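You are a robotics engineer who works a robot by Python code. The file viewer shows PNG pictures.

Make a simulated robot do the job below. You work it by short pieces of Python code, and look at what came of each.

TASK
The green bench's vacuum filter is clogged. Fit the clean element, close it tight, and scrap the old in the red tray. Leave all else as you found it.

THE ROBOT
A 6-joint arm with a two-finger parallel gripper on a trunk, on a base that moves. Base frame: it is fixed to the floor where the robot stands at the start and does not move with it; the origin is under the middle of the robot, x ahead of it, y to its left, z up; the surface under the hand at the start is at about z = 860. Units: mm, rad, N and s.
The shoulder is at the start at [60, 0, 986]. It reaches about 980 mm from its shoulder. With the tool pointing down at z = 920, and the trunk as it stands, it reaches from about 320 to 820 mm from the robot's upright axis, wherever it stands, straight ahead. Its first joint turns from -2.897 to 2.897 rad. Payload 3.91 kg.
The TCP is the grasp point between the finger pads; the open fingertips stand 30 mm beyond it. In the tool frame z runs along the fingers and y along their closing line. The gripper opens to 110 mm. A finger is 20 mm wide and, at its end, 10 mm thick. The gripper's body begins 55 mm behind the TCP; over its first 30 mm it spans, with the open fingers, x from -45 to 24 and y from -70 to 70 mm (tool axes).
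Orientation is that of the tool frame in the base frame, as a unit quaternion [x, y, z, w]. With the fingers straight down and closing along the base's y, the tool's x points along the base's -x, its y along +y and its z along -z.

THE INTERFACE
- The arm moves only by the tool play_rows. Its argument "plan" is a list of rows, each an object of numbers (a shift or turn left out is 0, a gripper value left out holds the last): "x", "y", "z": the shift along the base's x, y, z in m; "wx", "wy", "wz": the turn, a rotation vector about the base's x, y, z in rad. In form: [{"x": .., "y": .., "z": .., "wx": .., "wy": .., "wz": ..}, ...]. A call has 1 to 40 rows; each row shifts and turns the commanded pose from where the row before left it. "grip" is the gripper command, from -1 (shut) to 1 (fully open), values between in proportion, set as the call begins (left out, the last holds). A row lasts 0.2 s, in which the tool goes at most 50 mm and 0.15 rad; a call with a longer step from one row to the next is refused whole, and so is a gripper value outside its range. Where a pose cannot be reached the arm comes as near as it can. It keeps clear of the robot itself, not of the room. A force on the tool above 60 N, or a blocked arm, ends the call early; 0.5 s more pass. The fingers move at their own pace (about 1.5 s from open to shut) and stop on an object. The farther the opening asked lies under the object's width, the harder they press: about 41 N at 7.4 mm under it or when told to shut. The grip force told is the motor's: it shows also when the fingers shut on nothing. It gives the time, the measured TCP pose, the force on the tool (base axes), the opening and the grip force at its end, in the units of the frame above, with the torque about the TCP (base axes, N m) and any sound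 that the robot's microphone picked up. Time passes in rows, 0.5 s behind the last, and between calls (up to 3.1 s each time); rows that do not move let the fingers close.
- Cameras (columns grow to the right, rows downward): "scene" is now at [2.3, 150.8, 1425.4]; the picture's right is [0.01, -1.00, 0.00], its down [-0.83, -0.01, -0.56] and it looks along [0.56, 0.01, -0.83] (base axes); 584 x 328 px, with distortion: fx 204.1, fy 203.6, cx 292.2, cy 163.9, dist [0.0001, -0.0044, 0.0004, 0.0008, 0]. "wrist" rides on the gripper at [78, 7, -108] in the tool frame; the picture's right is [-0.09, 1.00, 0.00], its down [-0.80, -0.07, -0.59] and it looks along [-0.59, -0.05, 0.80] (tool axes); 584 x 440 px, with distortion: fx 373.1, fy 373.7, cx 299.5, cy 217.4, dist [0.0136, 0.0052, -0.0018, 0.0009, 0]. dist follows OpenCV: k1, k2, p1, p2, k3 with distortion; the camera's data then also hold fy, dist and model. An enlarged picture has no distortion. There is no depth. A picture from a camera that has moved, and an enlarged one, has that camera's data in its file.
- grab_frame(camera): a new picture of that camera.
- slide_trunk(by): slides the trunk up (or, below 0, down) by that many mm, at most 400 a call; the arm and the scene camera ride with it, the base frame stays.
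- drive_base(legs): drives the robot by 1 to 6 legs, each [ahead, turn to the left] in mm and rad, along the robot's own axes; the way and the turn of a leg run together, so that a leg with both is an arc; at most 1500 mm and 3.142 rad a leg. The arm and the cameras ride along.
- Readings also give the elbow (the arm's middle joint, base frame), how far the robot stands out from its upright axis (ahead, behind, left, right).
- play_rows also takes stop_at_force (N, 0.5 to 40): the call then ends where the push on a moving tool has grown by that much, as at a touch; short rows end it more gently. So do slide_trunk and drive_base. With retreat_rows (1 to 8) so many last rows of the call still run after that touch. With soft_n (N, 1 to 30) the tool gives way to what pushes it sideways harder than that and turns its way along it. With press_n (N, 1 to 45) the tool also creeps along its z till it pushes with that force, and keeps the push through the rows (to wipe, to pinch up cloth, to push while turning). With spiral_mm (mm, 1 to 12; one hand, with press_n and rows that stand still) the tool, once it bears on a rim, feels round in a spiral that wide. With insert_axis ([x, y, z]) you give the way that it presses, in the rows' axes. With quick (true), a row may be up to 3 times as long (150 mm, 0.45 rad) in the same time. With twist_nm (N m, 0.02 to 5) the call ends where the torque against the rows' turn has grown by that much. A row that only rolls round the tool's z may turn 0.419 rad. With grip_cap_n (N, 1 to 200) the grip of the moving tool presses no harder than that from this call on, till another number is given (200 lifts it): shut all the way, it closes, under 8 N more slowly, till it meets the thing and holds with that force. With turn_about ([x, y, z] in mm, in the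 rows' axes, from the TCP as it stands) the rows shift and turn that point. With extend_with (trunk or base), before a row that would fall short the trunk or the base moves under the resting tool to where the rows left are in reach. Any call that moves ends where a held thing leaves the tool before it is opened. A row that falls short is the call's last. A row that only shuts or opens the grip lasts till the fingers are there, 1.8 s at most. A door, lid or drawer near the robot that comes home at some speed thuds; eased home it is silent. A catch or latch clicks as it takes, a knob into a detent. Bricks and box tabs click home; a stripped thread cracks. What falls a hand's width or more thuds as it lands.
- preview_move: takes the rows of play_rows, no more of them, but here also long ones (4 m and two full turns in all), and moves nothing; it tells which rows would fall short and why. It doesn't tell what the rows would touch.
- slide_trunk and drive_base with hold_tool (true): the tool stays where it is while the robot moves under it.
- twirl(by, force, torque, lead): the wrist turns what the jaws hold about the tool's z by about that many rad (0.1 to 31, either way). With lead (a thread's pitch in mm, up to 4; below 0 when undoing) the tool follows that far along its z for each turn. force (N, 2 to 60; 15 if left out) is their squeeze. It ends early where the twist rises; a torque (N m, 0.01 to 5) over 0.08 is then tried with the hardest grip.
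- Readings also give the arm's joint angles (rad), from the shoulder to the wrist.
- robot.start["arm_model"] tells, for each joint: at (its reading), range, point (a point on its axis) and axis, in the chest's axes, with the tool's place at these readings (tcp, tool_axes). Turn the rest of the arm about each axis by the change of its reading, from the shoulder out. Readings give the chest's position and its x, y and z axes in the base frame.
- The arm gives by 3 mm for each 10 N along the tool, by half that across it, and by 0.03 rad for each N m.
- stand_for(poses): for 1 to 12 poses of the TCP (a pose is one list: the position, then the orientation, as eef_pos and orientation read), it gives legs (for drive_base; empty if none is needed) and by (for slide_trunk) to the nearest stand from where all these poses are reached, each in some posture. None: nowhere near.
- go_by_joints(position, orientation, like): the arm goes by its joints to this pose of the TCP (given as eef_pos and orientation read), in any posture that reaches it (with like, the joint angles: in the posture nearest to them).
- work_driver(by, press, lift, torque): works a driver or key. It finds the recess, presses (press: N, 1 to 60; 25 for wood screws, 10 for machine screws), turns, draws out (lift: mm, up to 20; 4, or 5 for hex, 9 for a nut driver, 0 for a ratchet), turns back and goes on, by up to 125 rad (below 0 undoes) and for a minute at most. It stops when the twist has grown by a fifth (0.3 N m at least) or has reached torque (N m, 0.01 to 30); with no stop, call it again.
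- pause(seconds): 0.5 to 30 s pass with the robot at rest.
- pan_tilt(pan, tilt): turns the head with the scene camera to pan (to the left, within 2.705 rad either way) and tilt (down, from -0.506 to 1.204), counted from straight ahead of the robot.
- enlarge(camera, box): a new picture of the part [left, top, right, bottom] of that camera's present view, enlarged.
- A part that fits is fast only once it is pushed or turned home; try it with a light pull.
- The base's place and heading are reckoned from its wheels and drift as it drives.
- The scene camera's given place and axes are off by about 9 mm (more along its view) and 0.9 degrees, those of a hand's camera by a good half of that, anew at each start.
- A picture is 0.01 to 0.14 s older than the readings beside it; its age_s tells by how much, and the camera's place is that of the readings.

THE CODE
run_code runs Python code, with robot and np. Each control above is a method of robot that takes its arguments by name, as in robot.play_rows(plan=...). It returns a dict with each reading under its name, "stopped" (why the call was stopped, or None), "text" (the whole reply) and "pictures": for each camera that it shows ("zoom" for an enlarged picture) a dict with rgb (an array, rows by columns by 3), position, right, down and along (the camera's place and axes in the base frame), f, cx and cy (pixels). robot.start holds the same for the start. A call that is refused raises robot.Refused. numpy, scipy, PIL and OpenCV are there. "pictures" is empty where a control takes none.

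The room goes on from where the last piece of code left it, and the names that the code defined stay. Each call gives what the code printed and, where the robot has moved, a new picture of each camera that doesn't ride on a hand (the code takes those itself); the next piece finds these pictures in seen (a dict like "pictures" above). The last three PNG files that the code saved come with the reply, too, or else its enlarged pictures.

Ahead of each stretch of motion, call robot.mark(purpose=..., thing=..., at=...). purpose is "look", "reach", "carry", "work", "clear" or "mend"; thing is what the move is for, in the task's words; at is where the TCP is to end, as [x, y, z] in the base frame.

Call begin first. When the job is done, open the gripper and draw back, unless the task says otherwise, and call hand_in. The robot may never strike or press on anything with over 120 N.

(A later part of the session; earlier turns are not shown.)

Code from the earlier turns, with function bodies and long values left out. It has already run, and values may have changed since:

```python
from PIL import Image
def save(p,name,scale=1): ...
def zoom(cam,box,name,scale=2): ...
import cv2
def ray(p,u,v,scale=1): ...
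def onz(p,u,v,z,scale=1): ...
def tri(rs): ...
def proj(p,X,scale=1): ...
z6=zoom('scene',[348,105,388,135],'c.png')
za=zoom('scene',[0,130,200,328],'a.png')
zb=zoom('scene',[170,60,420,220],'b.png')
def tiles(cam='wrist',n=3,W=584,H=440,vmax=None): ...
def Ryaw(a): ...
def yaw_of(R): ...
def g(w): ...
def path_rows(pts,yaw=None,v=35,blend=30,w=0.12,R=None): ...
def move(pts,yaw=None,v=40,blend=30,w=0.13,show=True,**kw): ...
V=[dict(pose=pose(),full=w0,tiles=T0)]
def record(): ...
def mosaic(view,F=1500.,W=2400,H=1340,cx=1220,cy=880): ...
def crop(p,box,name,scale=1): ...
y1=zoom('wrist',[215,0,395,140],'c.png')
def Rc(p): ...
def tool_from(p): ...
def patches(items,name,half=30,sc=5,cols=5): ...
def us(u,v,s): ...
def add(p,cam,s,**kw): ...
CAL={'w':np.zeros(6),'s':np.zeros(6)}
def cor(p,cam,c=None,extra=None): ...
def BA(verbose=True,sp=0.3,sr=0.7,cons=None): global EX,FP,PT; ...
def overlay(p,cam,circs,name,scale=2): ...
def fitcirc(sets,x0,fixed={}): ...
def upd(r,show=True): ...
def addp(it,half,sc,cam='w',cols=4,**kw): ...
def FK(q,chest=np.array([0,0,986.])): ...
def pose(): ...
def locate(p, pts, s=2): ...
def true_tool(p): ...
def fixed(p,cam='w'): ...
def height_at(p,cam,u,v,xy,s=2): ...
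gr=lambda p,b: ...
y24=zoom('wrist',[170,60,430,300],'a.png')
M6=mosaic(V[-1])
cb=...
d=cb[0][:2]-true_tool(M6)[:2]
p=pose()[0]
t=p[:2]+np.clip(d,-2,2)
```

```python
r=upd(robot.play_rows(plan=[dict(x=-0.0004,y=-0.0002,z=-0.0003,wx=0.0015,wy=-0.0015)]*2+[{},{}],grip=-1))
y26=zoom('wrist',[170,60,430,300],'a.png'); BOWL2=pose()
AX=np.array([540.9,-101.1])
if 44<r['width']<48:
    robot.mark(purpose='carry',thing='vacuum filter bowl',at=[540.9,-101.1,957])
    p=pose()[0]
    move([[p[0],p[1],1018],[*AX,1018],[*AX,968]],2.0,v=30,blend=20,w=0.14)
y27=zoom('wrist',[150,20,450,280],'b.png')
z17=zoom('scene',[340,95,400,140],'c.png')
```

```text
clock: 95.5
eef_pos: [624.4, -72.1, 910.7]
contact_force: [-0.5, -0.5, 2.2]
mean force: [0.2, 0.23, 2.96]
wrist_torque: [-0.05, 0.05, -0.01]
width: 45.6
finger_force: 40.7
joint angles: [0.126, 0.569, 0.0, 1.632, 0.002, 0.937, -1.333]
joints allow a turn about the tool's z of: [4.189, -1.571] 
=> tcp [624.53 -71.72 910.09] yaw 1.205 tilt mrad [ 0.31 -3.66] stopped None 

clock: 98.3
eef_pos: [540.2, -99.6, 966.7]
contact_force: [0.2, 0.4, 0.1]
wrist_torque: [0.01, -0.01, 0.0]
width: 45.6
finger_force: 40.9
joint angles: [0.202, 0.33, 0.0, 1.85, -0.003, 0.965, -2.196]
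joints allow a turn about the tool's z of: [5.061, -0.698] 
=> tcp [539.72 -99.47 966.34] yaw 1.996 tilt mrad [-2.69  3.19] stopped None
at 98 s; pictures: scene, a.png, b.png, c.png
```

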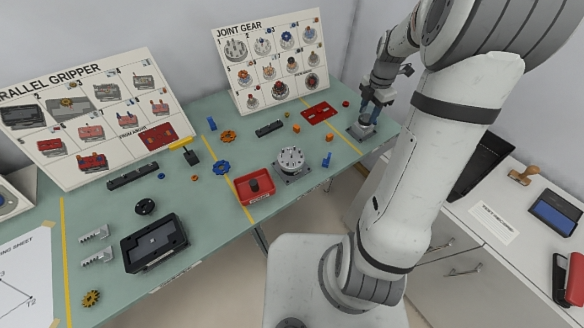

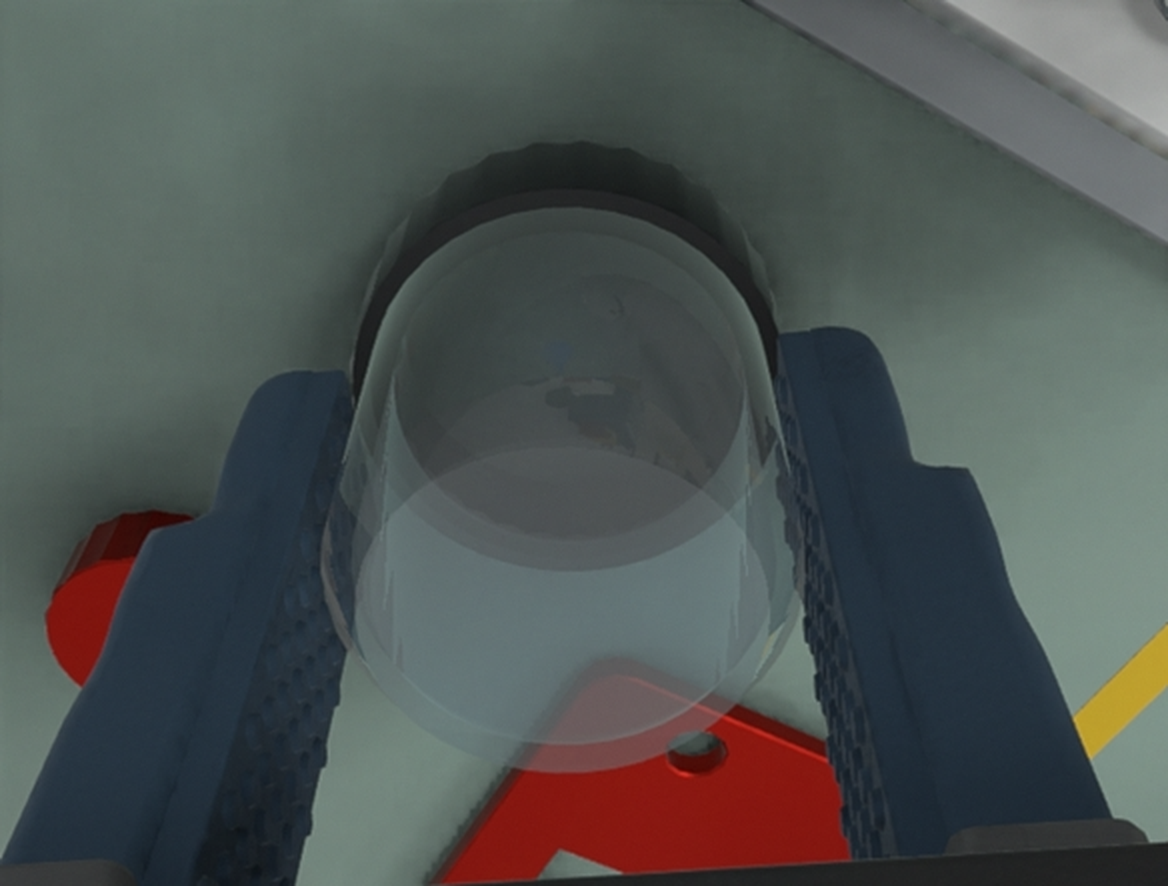

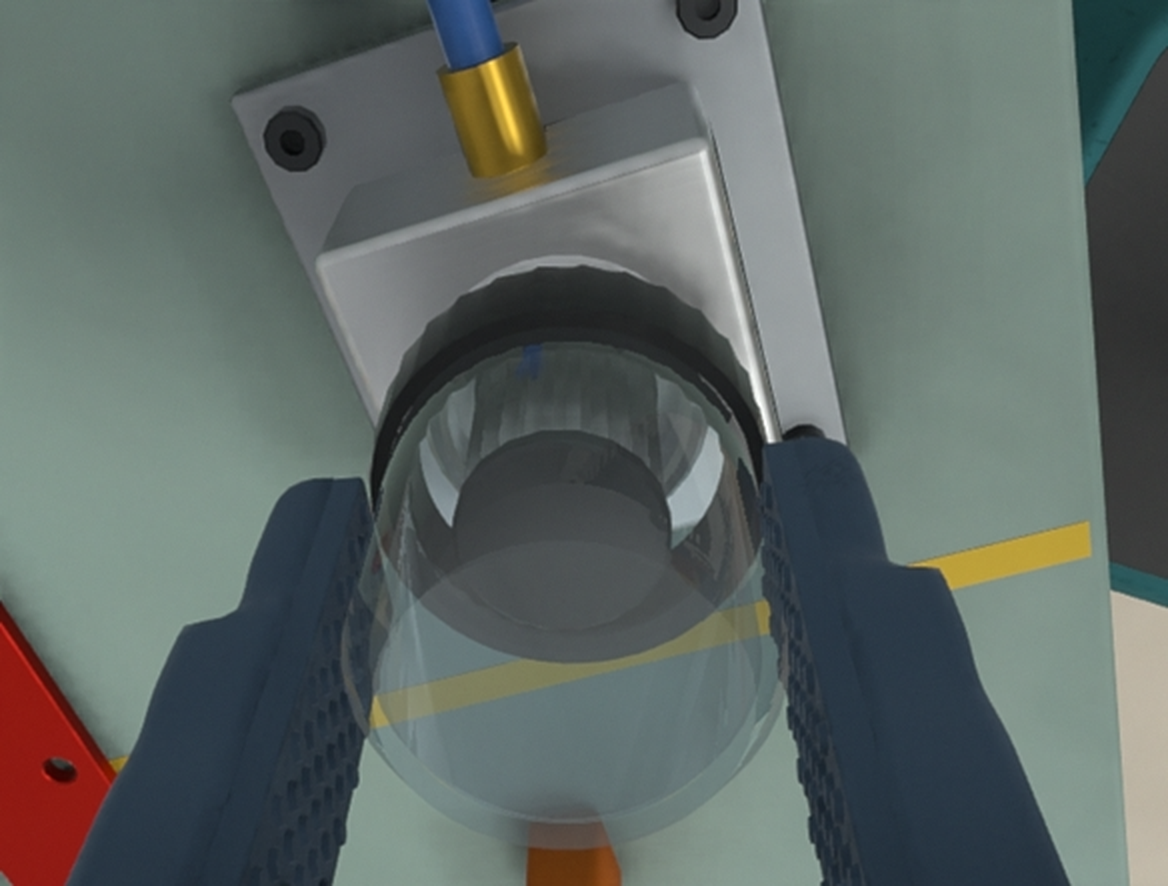

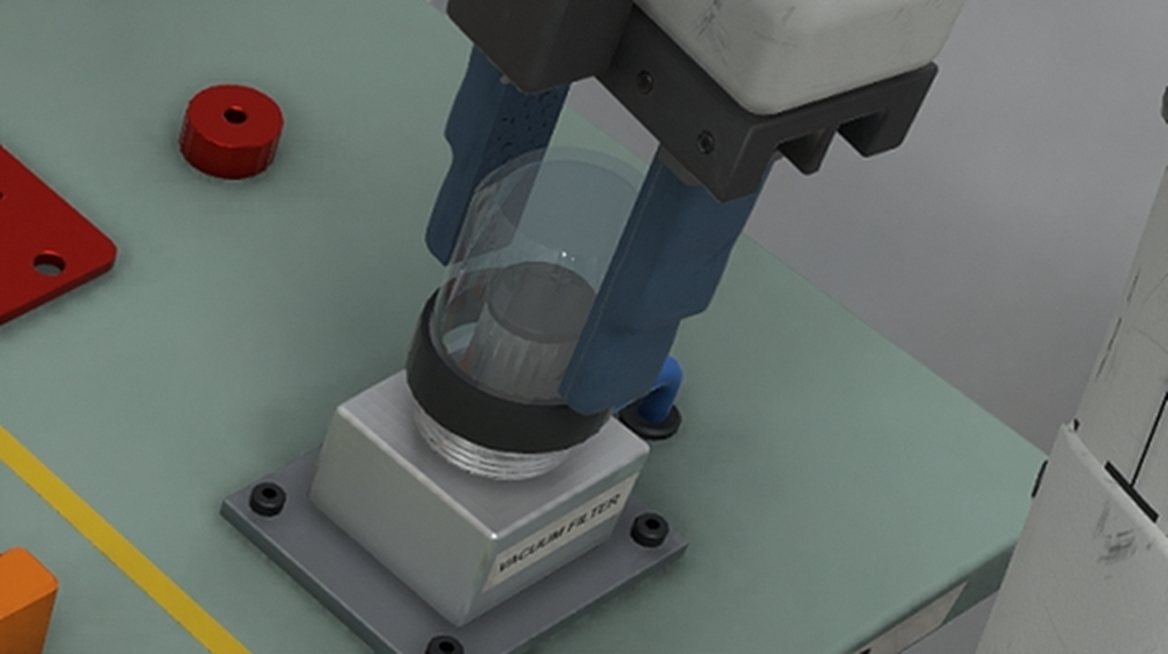

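```python
PT['sD']=PT['sB']+PT['sC']-PT['sA']; PT['bD']=PT['bB']+PT['bC']-PT['bA']
L=locate(y27,dict(sD=(292,143),sC=(707,8),bC=(704,145),bD=(322,262),h1=(59,770))); print(L)
q=cor(y27,'w',np.zeros(6),L[1])
zb_=L[0][2]-50.0
cb=fitcirc([(q,'w',2,[(585,266),(542,266),(498,275),(460,295),(625,277),(665,292),(700,321),(425,324)])],[540,-100,916,25],{2:zb_,3:25}); print(cb)
print('el top',fitcirc([(q,'w',2,[(453,530),(480,465),(562,430),(640,462),(671,530),(640,597),(562,630),(485,597)])],[540,-100,940,13],{2:940.5}))
print('scene collar',fitcirc([(z17,'s',2,[(407,372),(425,415),(470,444),(520,453),(570,444),(600,424)])],[540,-100,916,25],{2:zb_,3:25}))
print('scene collar at start',fitcirc([(z6,'s',2,[(341,400),(375,462),(440,507),(520,524),(590,511),(625,484)])],[540,-100,899,25],{2:898.8,3:25}))
```

```text
(array([539.47, -99.9 , 966.7 ]), array([ 0.09,  0.37,  0.84, -1.58, -0.83,  1.23]), np.float64(10.951200309889229))
(array([ 540.51, -100.28,  916.7 ,   25.  ]), 0.2008703299224237)
el top (array([ 540.93, -101.38,  940.5 ,   13.1 ]), 0.571963450035339)
scene collar (array([538.43, -98.83, 916.7 ,  25.  ]), 0.9098634250630688)
scene collar at start (array([ 542.2 , -101.71,  898.8 ,   25.  ]), 0.42496594737467674)
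at 98 s; pictures: none, as the robot has not moved
```

```python
r=upd(robot.play_rows(plan=[dict(x=0.0004,y=-0.0007,z=-0.002)]*2+[dict(z=-0.0015)]*11,stop_at_force=6))
y28=zoom('wrist',[150,20,450,280],'b.png')
z18=zoom('scene',[348,105,388,135],'c.png')
```

```text
clock: 100.4
eef_pos: [541.5, -101.3, 956.6]
contact_force: [0.3, 3.3, 1.8]
wrist_torque: [0.01, -0.04, 0.02]
width: 45.3
finger_force: 39.7
joint angles: [0.208, 0.346, 0.0, 1.857, 0.0, 0.942, -2.203]
joints allow a turn about the tool's z of: [5.236, -0.698]
stopped in row 8: the force on the tool changed by as much as was asked; the commanded pose now lies on the row's line, as far along as the tool got 
=> tcp [ 540.62 -101.81  956.62] yaw 1.994 tilt mrad [0.99 1.35] stopped stopped in row 8: the force on the tool changed by as much as was asked; the commanded pose now lies on the row's line, as far along as the tool got
at 100 s; pictures: scene, b.png, c.png
```

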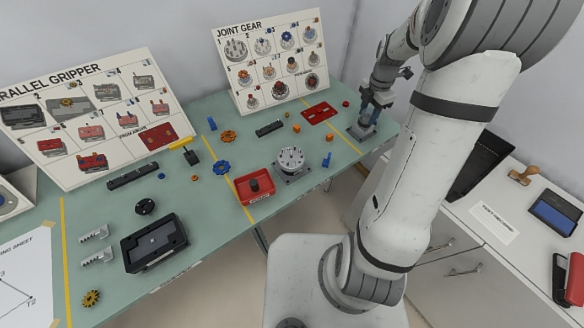

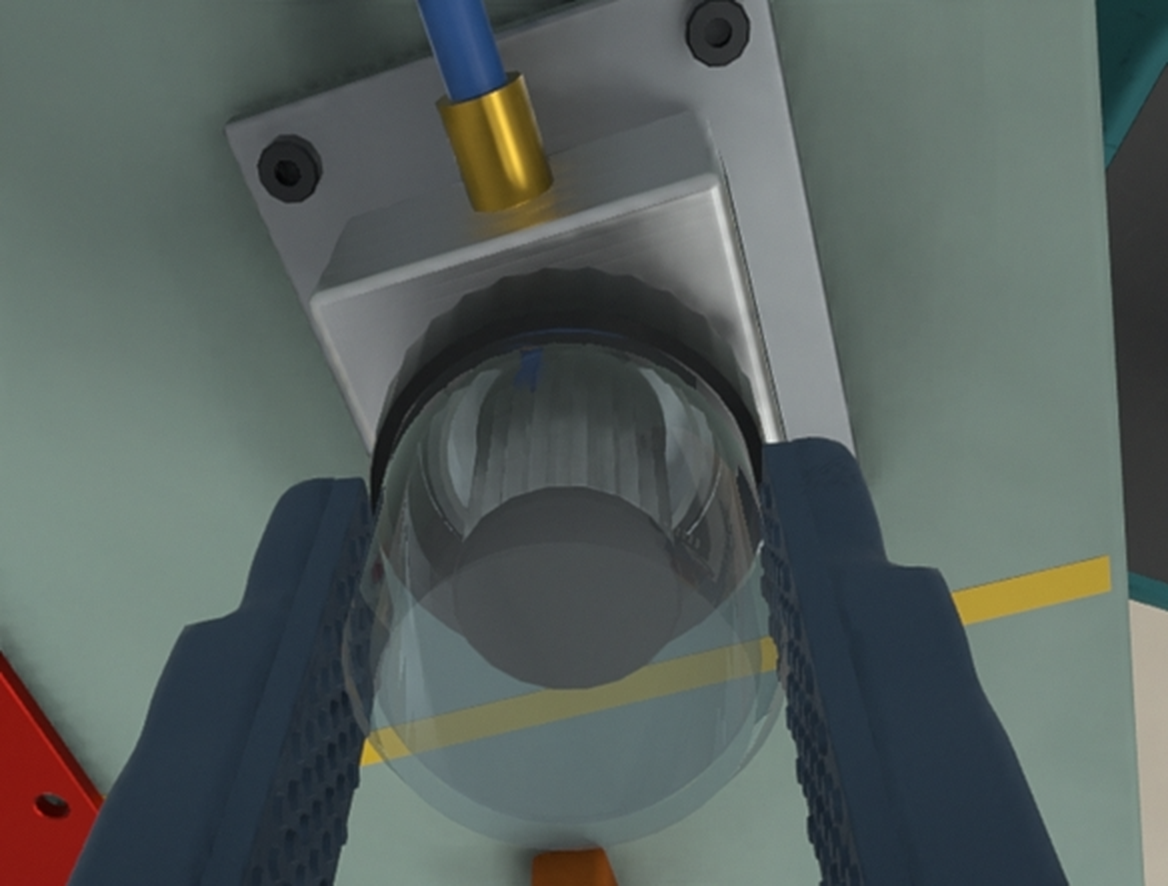

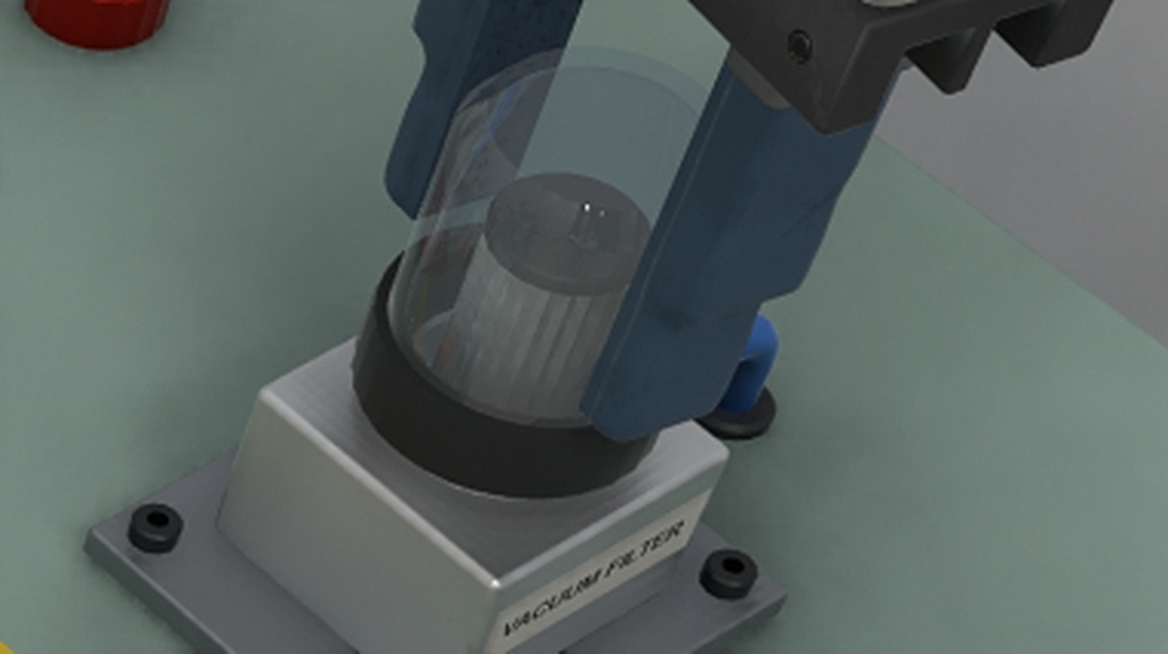

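```python
robot.mark(purpose='work',thing='vacuum filter bowl',at=[540.8,-101.2,950])
r=upd(robot.play_rows(plan=[dict(wz=-a) for a in [0.06,0.12]+[0.145]*14],press_n=5,twist_nm=0.5))
y29=zoom('wrist',[170,60,430,300],'b.png')
z19=zoom('scene',[348,105,388,135],'c.png')
```

```text
clock: 104.0
eef_pos: [540.6, -100.5, 956.4]
contact_force: [-0.8, 7.5, 4.4]
wrist_torque: [0.06, 0.03, 0.03]
width: 45.3
finger_force: 39.7
joint angles: [0.209, 0.346, 0.0, 1.859, 0.005, 0.935, -0.003]
joints allow a turn about the tool's z of: [2.967, -2.967] 
=> tcp [ 541.32 -101.26  955.79] yaw -0.210 tilt mrad [ 1.96 -2.48] stopped None
at 104 s; pictures: scene, b.png, c.png
```

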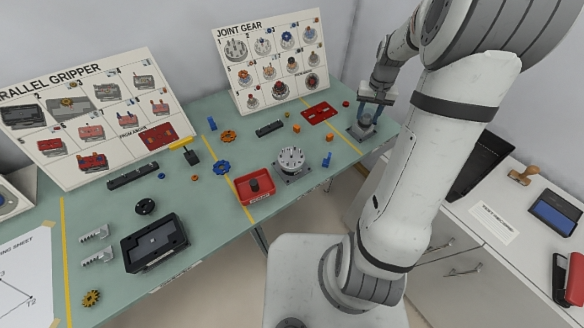

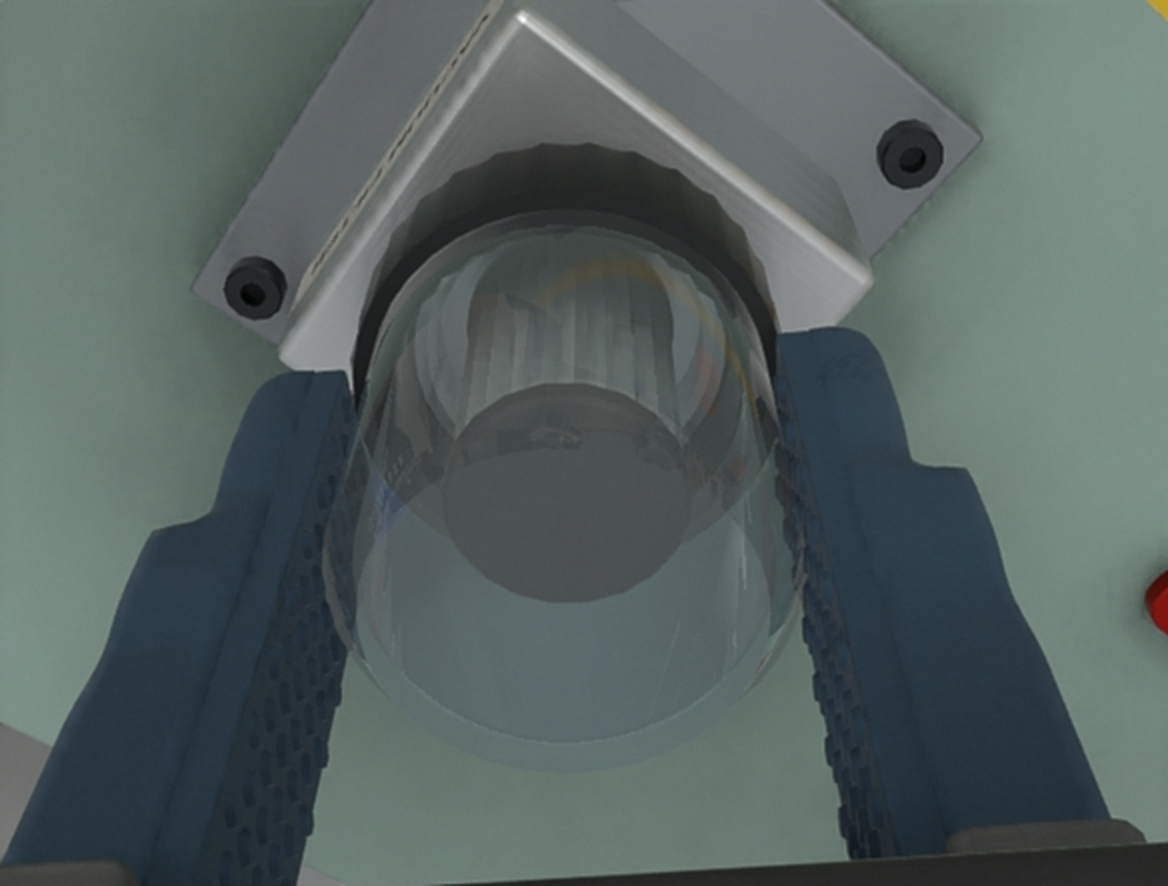

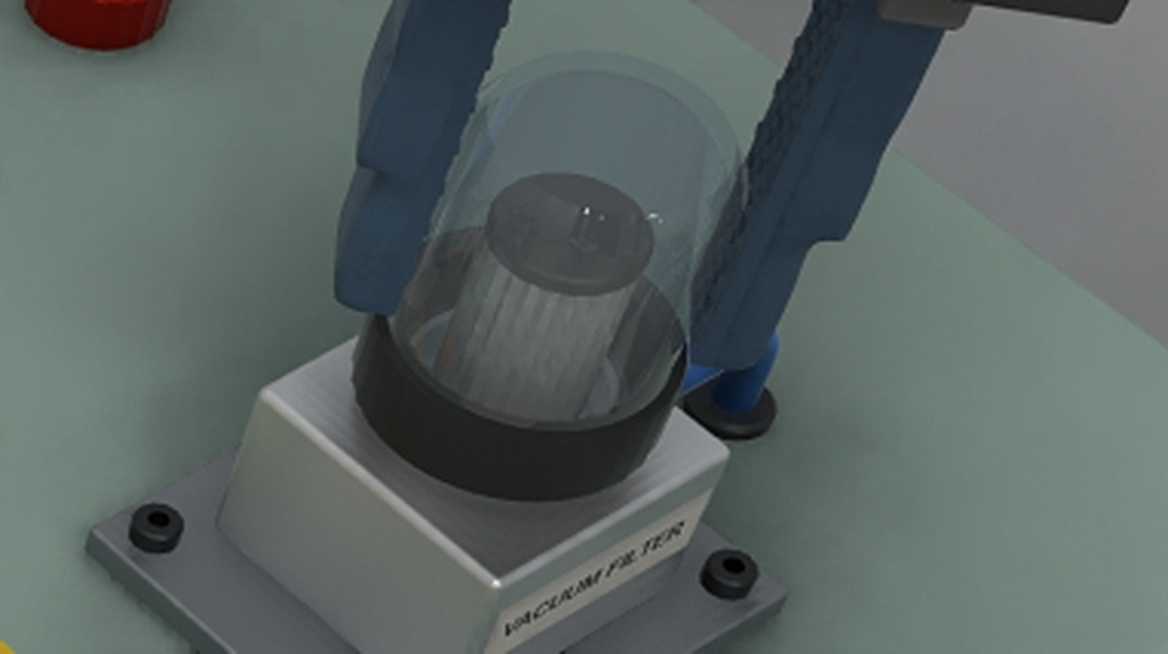

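```python
r=upd(robot.play_rows(plan=[dict(wz=-0.12,y=0.0004),dict(wz=-0.12,y=0.0004)]))
r=upd(robot.twirl(by=22,force=25,torque=0.5,lead=2.5))
y30=zoom('wrist',[170,60,430,300],'b.png')
z20=zoom('scene',[348,105,388,135],'c.png')
```

```text
clock: 104.7
eef_pos: [540.7, -100.4, 956.3]
contact_force: [-3.4, 2.7, 2.7]
wrist_torque: [-0.01, -0.06, 0.04]
width: 45.3
finger_force: 40.1
joint angles: [0.209, 0.346, 0.0, 1.859, 0.003, 0.935, 0.241]
joints allow a turn about the tool's z of: [2.618, -3.142] 
=> tcp [ 540.93 -101.36  955.96] yaw -0.452 tilt mrad [ 1.54 -0.  ] stopped None 

clock: 154.9
eef_pos: [541.0, -100.1, 950.6]
contact_force: [0.4, -0.9, -0.7]
mean force: [-0.22, -0.16, 0.17]
wrist_torque: [0.01, 0.01, 0.03]
width: 68.6
finger_force: 0.0
joint angles: [0.208, 0.351, 0.0, 1.868, 0.0, 0.922, -0.281]
fingers rolled: 16.214
strokes: 9
stopped: the twist at the wrist rose to the torque asked for 
=> tcp [ 540.51 -100.54  950.59] yaw 0.074 tilt mrad [-0.57 -0.27] stopped the twist at the wrist rose to the torque asked for
at 155 s; pictures: scene, b.png, c.png
```

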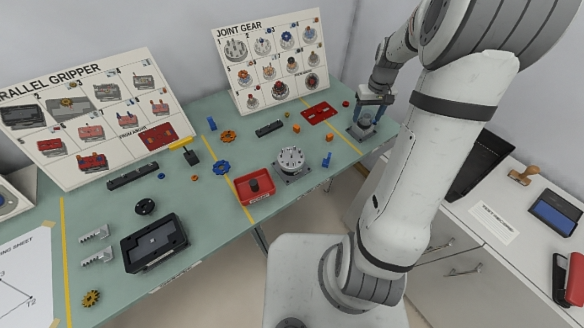

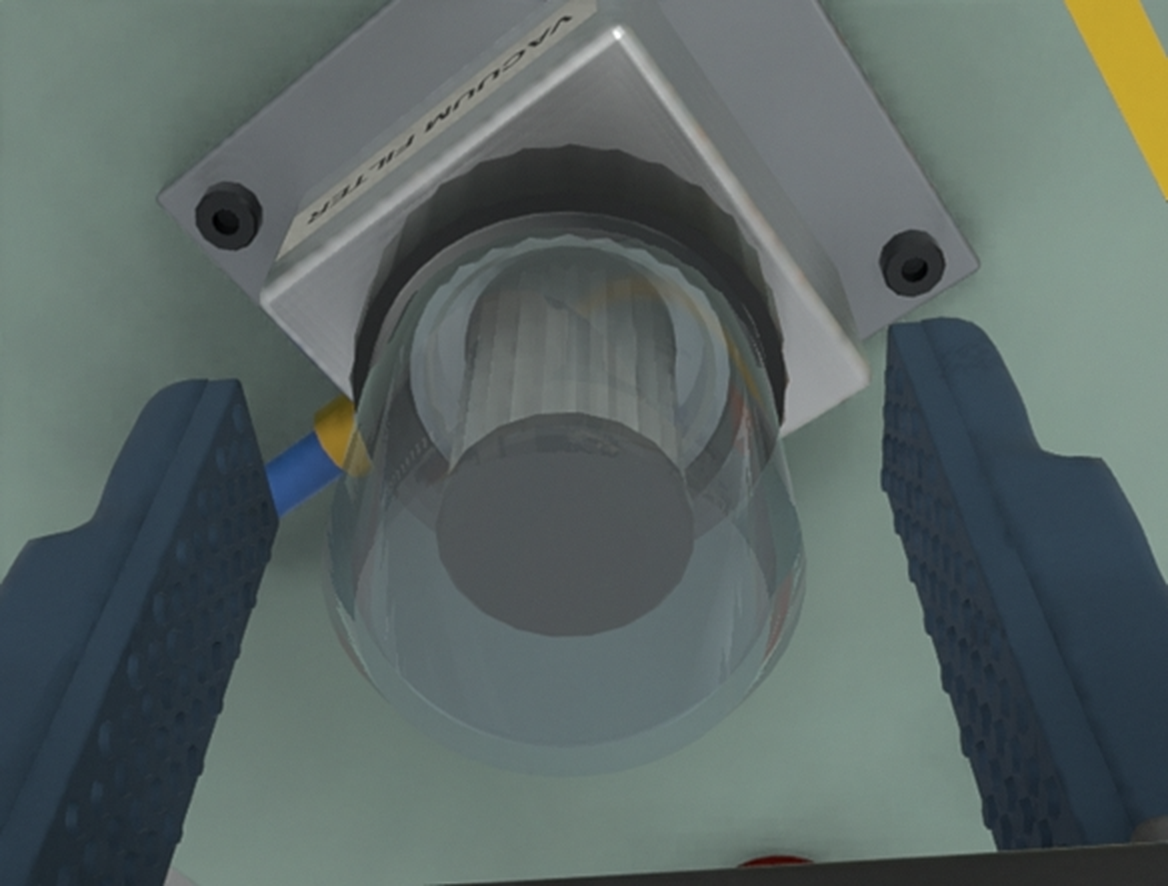

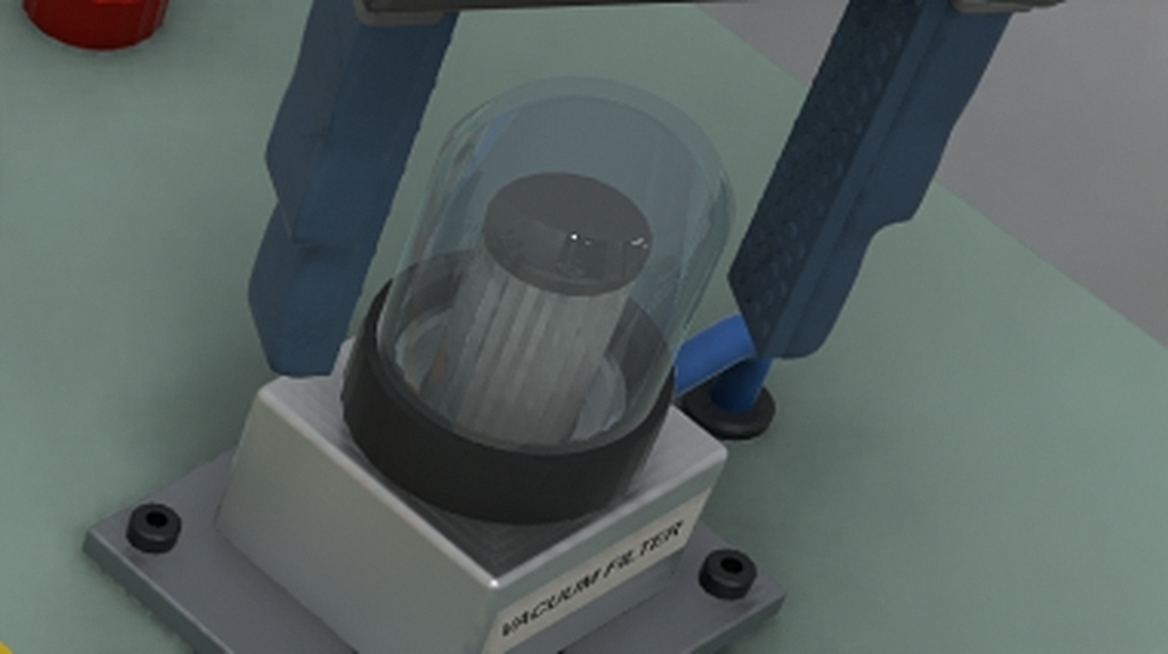

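```python
def ang(p,marks,tips):
    L=locate(p,marks); q=cor(p,'w',np.zeros(6),L[1])
    c=fitcirc([(q,'w',2,tips)],[541,-101,899.5,25],{2:899.5,3:25})[0]
    P=np.array([onz(cor(q,'w'),u,v,899.5,2)[:2] for u,v in tips])-c[:2]
    a=np.sort(np.mod(np.arctan2(P[:,1],P[:,0]),2*np.pi)); print(c,np.round(a,3).tolist(),np.round(np.diff(a),3).tolist()); return a
a0=ang(y1,dict(sB=(982,369),sC=(149,371),bA=(592,45)),[(421,235),(467,207),(518,189),(571,184),(623,191),(672,210),(715,240)])
a1=ang(y30,dict(sB=(914,268),sC=(226,221),bA=(618,33)),[(439,186),(478,163),(522,149),(568,145),(615,150),(660,165),(700,190)])
def shift(a,b,box):
    A=gr(a,box);B=gr(b,box); W=np.eye(2,3,dtype=np.float32)
    cv2.findTransformECC(A,B,W,cv2.MOTION_TRANSLATION,(3,200,1e-6),None,3); return W[:,2]
for k in range(3):
    zz=robot.enlarge(camera='scene',box=[348,105,388,135])['pictures']['zoom']
    print({n:np.round(shift(z6,zz,b),3).tolist() for n,b in dict(screwB=[55,245,100,285],screwC=[342,268,385,305],corner=[225,275,270,310],top=[240,28,345,62],collar=[195,232,300,268]).items()})
```

```text
[ 540.66 -101.23  899.5    25.  ] [2.39, 2.602, 2.814, 3.027, 3.242, 3.461, 3.679] [0.212, 0.212, 0.212, 0.216, 0.219, 0.218]
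[ 540.76 -101.57  899.5    25.  ] [2.458, 2.682, 2.901, 3.117, 3.328, 3.542, 3.758] [0.223, 0.219, 0.216, 0.211, 0.214, 0.216]
{'screwB': [-0.020999999716877937, 0.02500000037252903], 'screwC': [0.032999999821186066, 0.027000000700354576], 'corner': [-0.11400000005960464, 0.4390000104904175], 'top': [-0.12200000137090683, 0.07100000232458115], 'collar': [-0.052000001072883606, 0.5559999942779541]}
{'screwB': [-0.02500000037252903, 0.020999999716877937], 'screwC': [0.041999999433755875, 0.019999999552965164], 'corner': [-0.0989999994635582, 0.45100000500679016], 'top': [0.01899999938905239, 0.19200000166893005], 'collar': [-0.050999999046325684, 0.5440000295639038]}
{'screwB': [-0.009999999776482582, 0.017000000923871994], 'screwC': [0.05400000140070915, 0.02199999988079071], 'corner': [-0.11699999868869781, 0.4390000104904175], 'top': [-0.16099999845027924, -0.017000000923871994], 'collar': [-0.052000001072883606, 0.5270000100135803]}
at 155 s; pictures: 300_zoom.png, 301_zoom.png, 302_zoom.png
```

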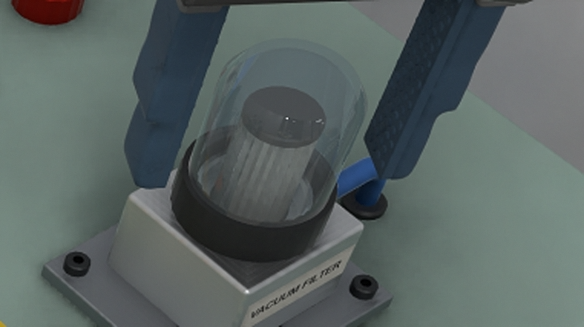

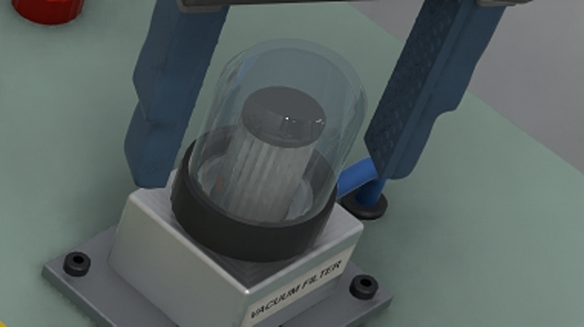

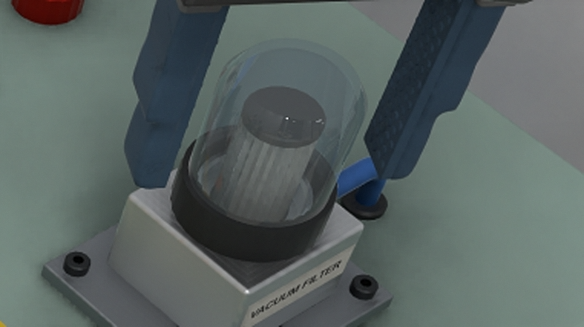

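```python
robot.mark(purpose='work',thing='vacuum filter bowl',at=[540.8,-101.0,950.5])
r=upd(robot.play_rows(plan=[dict(y=-0.0004),{},{},{}],grip=-1))
y31=robot.enlarge(camera='wrist',box=[170,60,430,300])['pictures']['zoom']; save(y31,'a.png',2)
r=upd(robot.play_rows(plan=[dict(wz=-0.012)]*20,twist_nm=0.7))
y32=zoom('wrist',[170,60,430,300],'b.png')
```

```text
clock: 156.3
eef_pos: [539.2, -100.1, 951.4]
contact_force: [0.0, 0.2, 0.7]
mean force: [-0.64, -0.22, 0.82]
wrist_torque: [0.01, 0.0, -0.02]
width: 44.9
finger_force: 40.6
joint angles: [0.208, 0.349, 0.0, 1.869, 0.0, 0.923, -0.283]
joints allow a turn about the tool's z of: [3.142, -2.618] 
=> tcp [ 539.69 -101.19  950.95] yaw 0.076 tilt mrad [-0.85 -0.46] stopped None 

clock: 159.3
eef_pos: [539.7, -100.0, 951.4]
contact_force: [-1.0, 0.3, 1.6]
wrist_torque: [0.02, -0.03, 0.05]
width: 45.1
finger_force: 40.3
joint angles: [0.208, 0.351, 0.0, 1.868, -0.002, 0.927, -0.213]
joints allow a turn about the tool's z of: [3.142, -2.793]
stopped in row 9: the torque grew by the amount asked; the commanded pose is now the measured one 
=> tcp [ 539.98 -100.84  950.89] yaw 0.007 tilt mrad [-1.34  3.04] stopped stopped in row 9: the torque grew by the amount asked; the commanded pose is now the measured one
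at 159 s; pictures: scene, a.png, b.png
```

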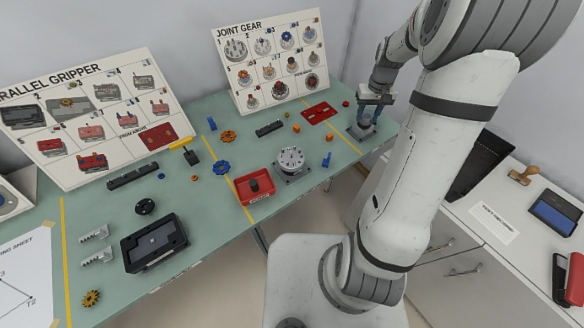

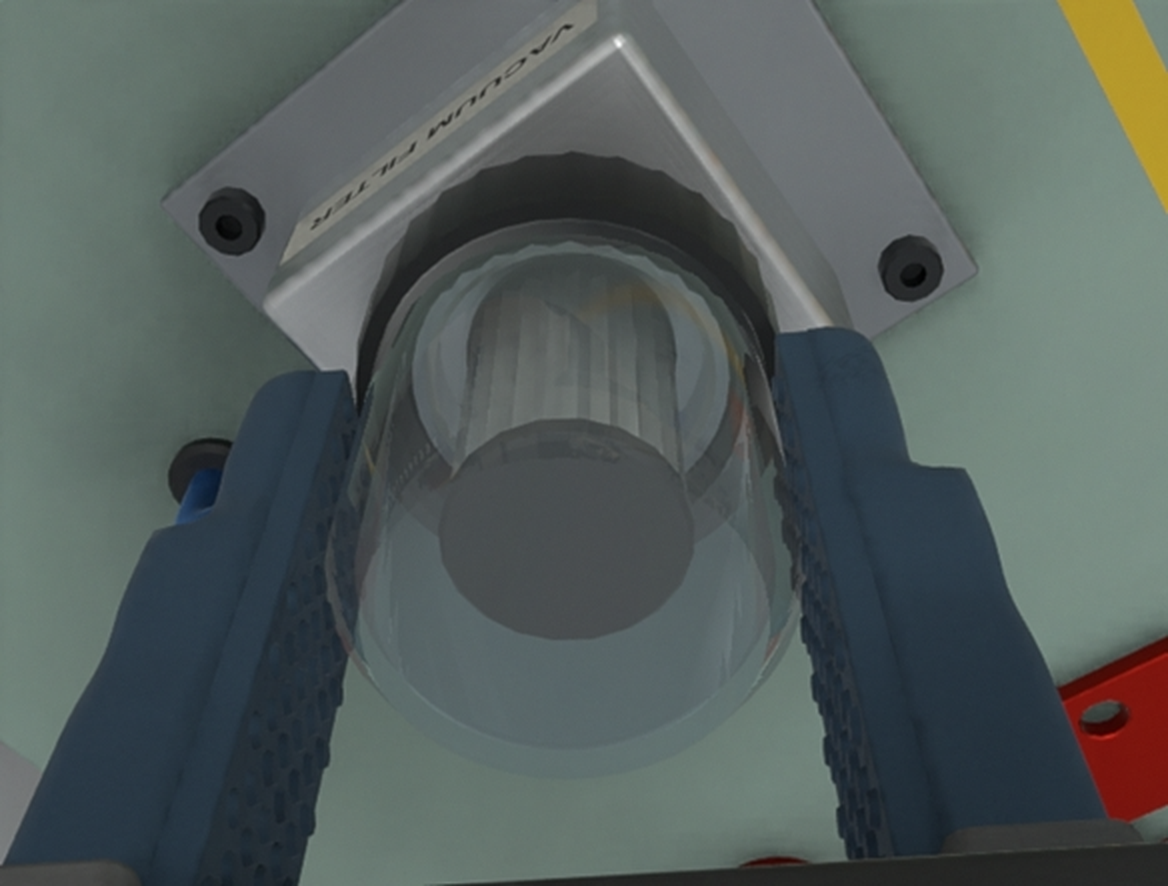

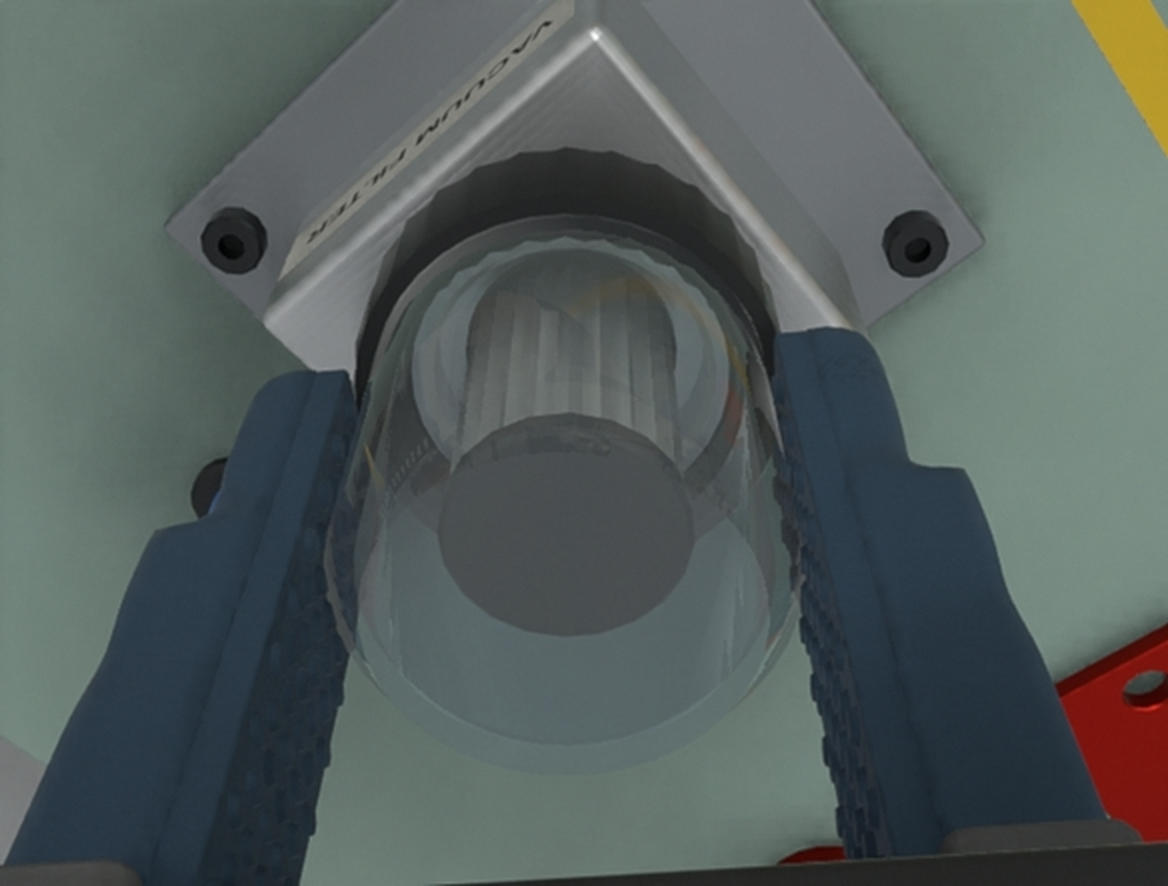

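```python
robot.mark(purpose='clear',thing='vacuum filter bowl',at=[540,-101,1090])
r=upd(robot.play_rows(plan=[{}],grip=g(70)),show=False); print(r['width'],r['stopped'])
p=pose()[0]
move([[p[0],p[1],1090]],None,v=40,grip=1)
zf=zoom('scene',[348,105,388,135],'a.png')
zb3=zoom('scene',[170,60,420,220],'b.png')
za3=robot.enlarge(camera='scene',box=[0,130,200,328])['pictures']['zoom']
Image.fromarray(np.vstack([np.hstack([zb['rgb'],zb3['rgb']]),np.hstack([za['rgb'],za3['rgb']])]).astype(np.uint8)).save('c.png')
```

```text
69.8 None
clock: 161.6
eef_pos: [539.4, -101.8, 1089.2]
contact_force: [-1.0, -0.1, 0.4]
wrist_torque: [0.03, 0.04, 0.0]
width: 109.9
finger_force: 0.0
joint angles: [0.209, 0.225, 0.0, 1.644, 0.0, 1.274, -0.216]
joints allow a turn about the tool's z of: [3.142, -2.793] 
=> tcp [ 540.03 -102.07 1089.51] yaw 0.007 tilt mrad [-1.36  1.31] stopped None
at 162 s; pictures: scene, a.png, b.png, c.png
```

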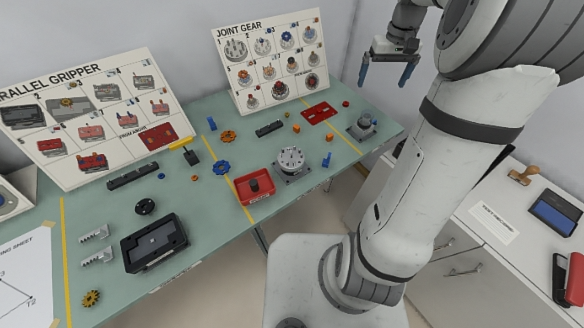

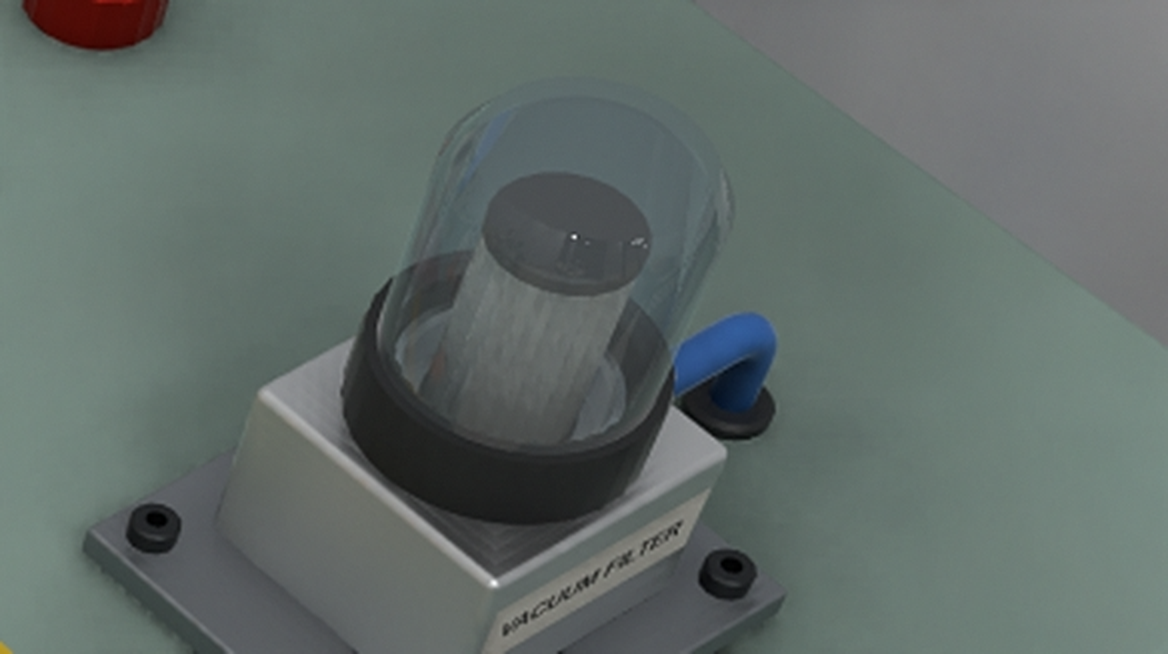

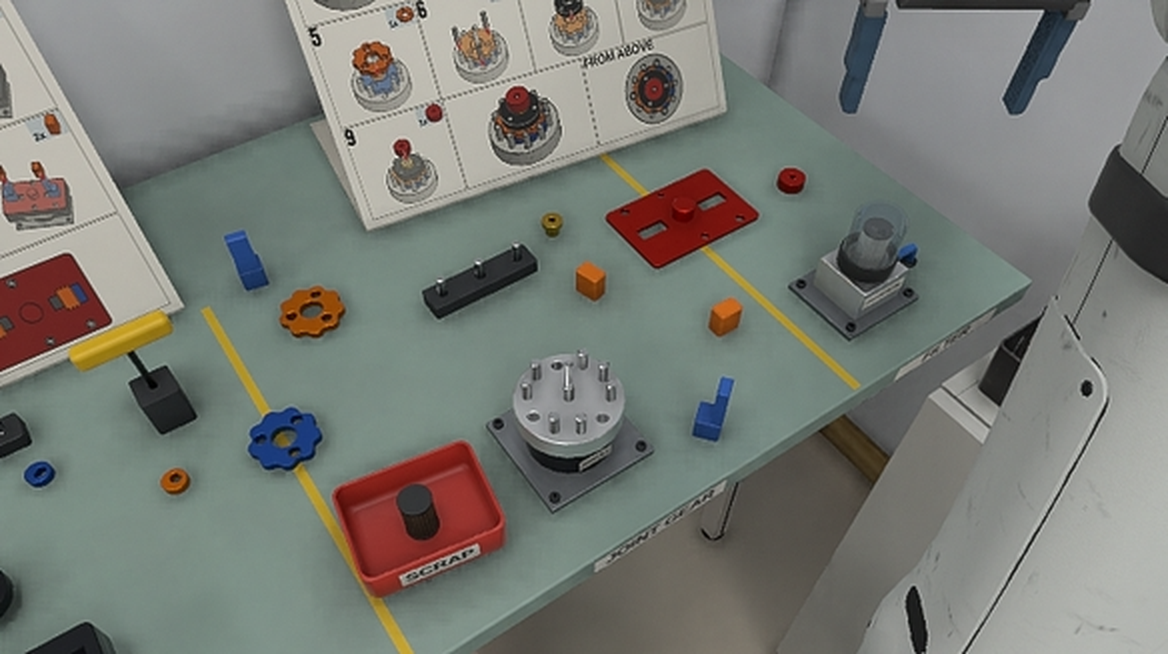

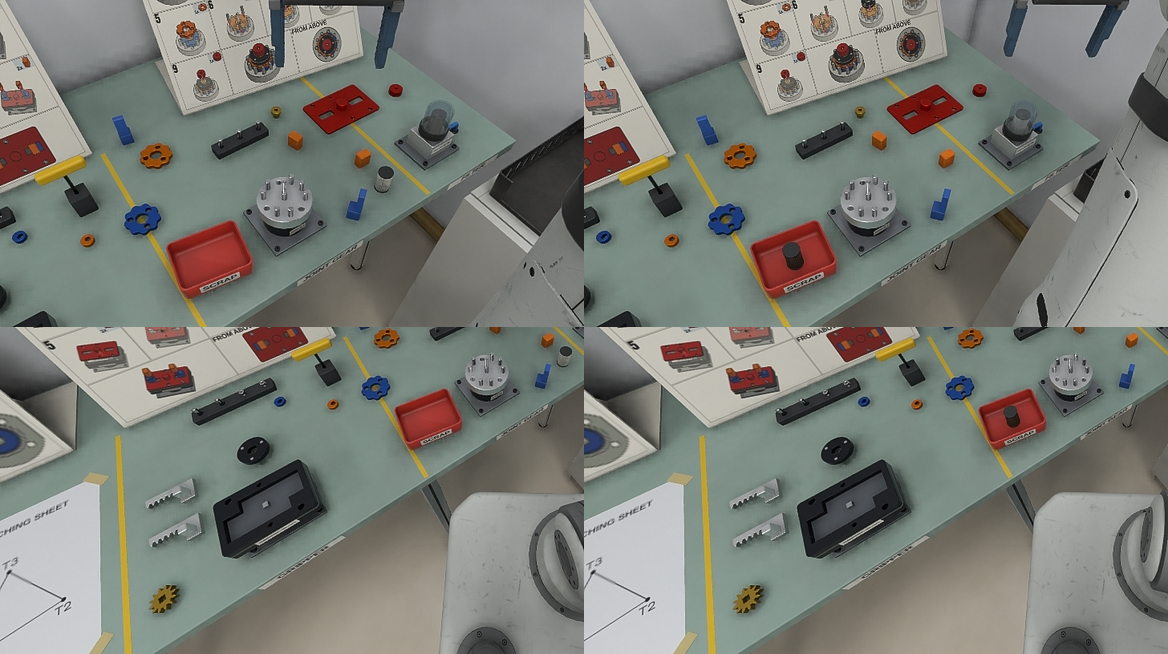

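Request:
hand_in()

```text
Handed in.
```

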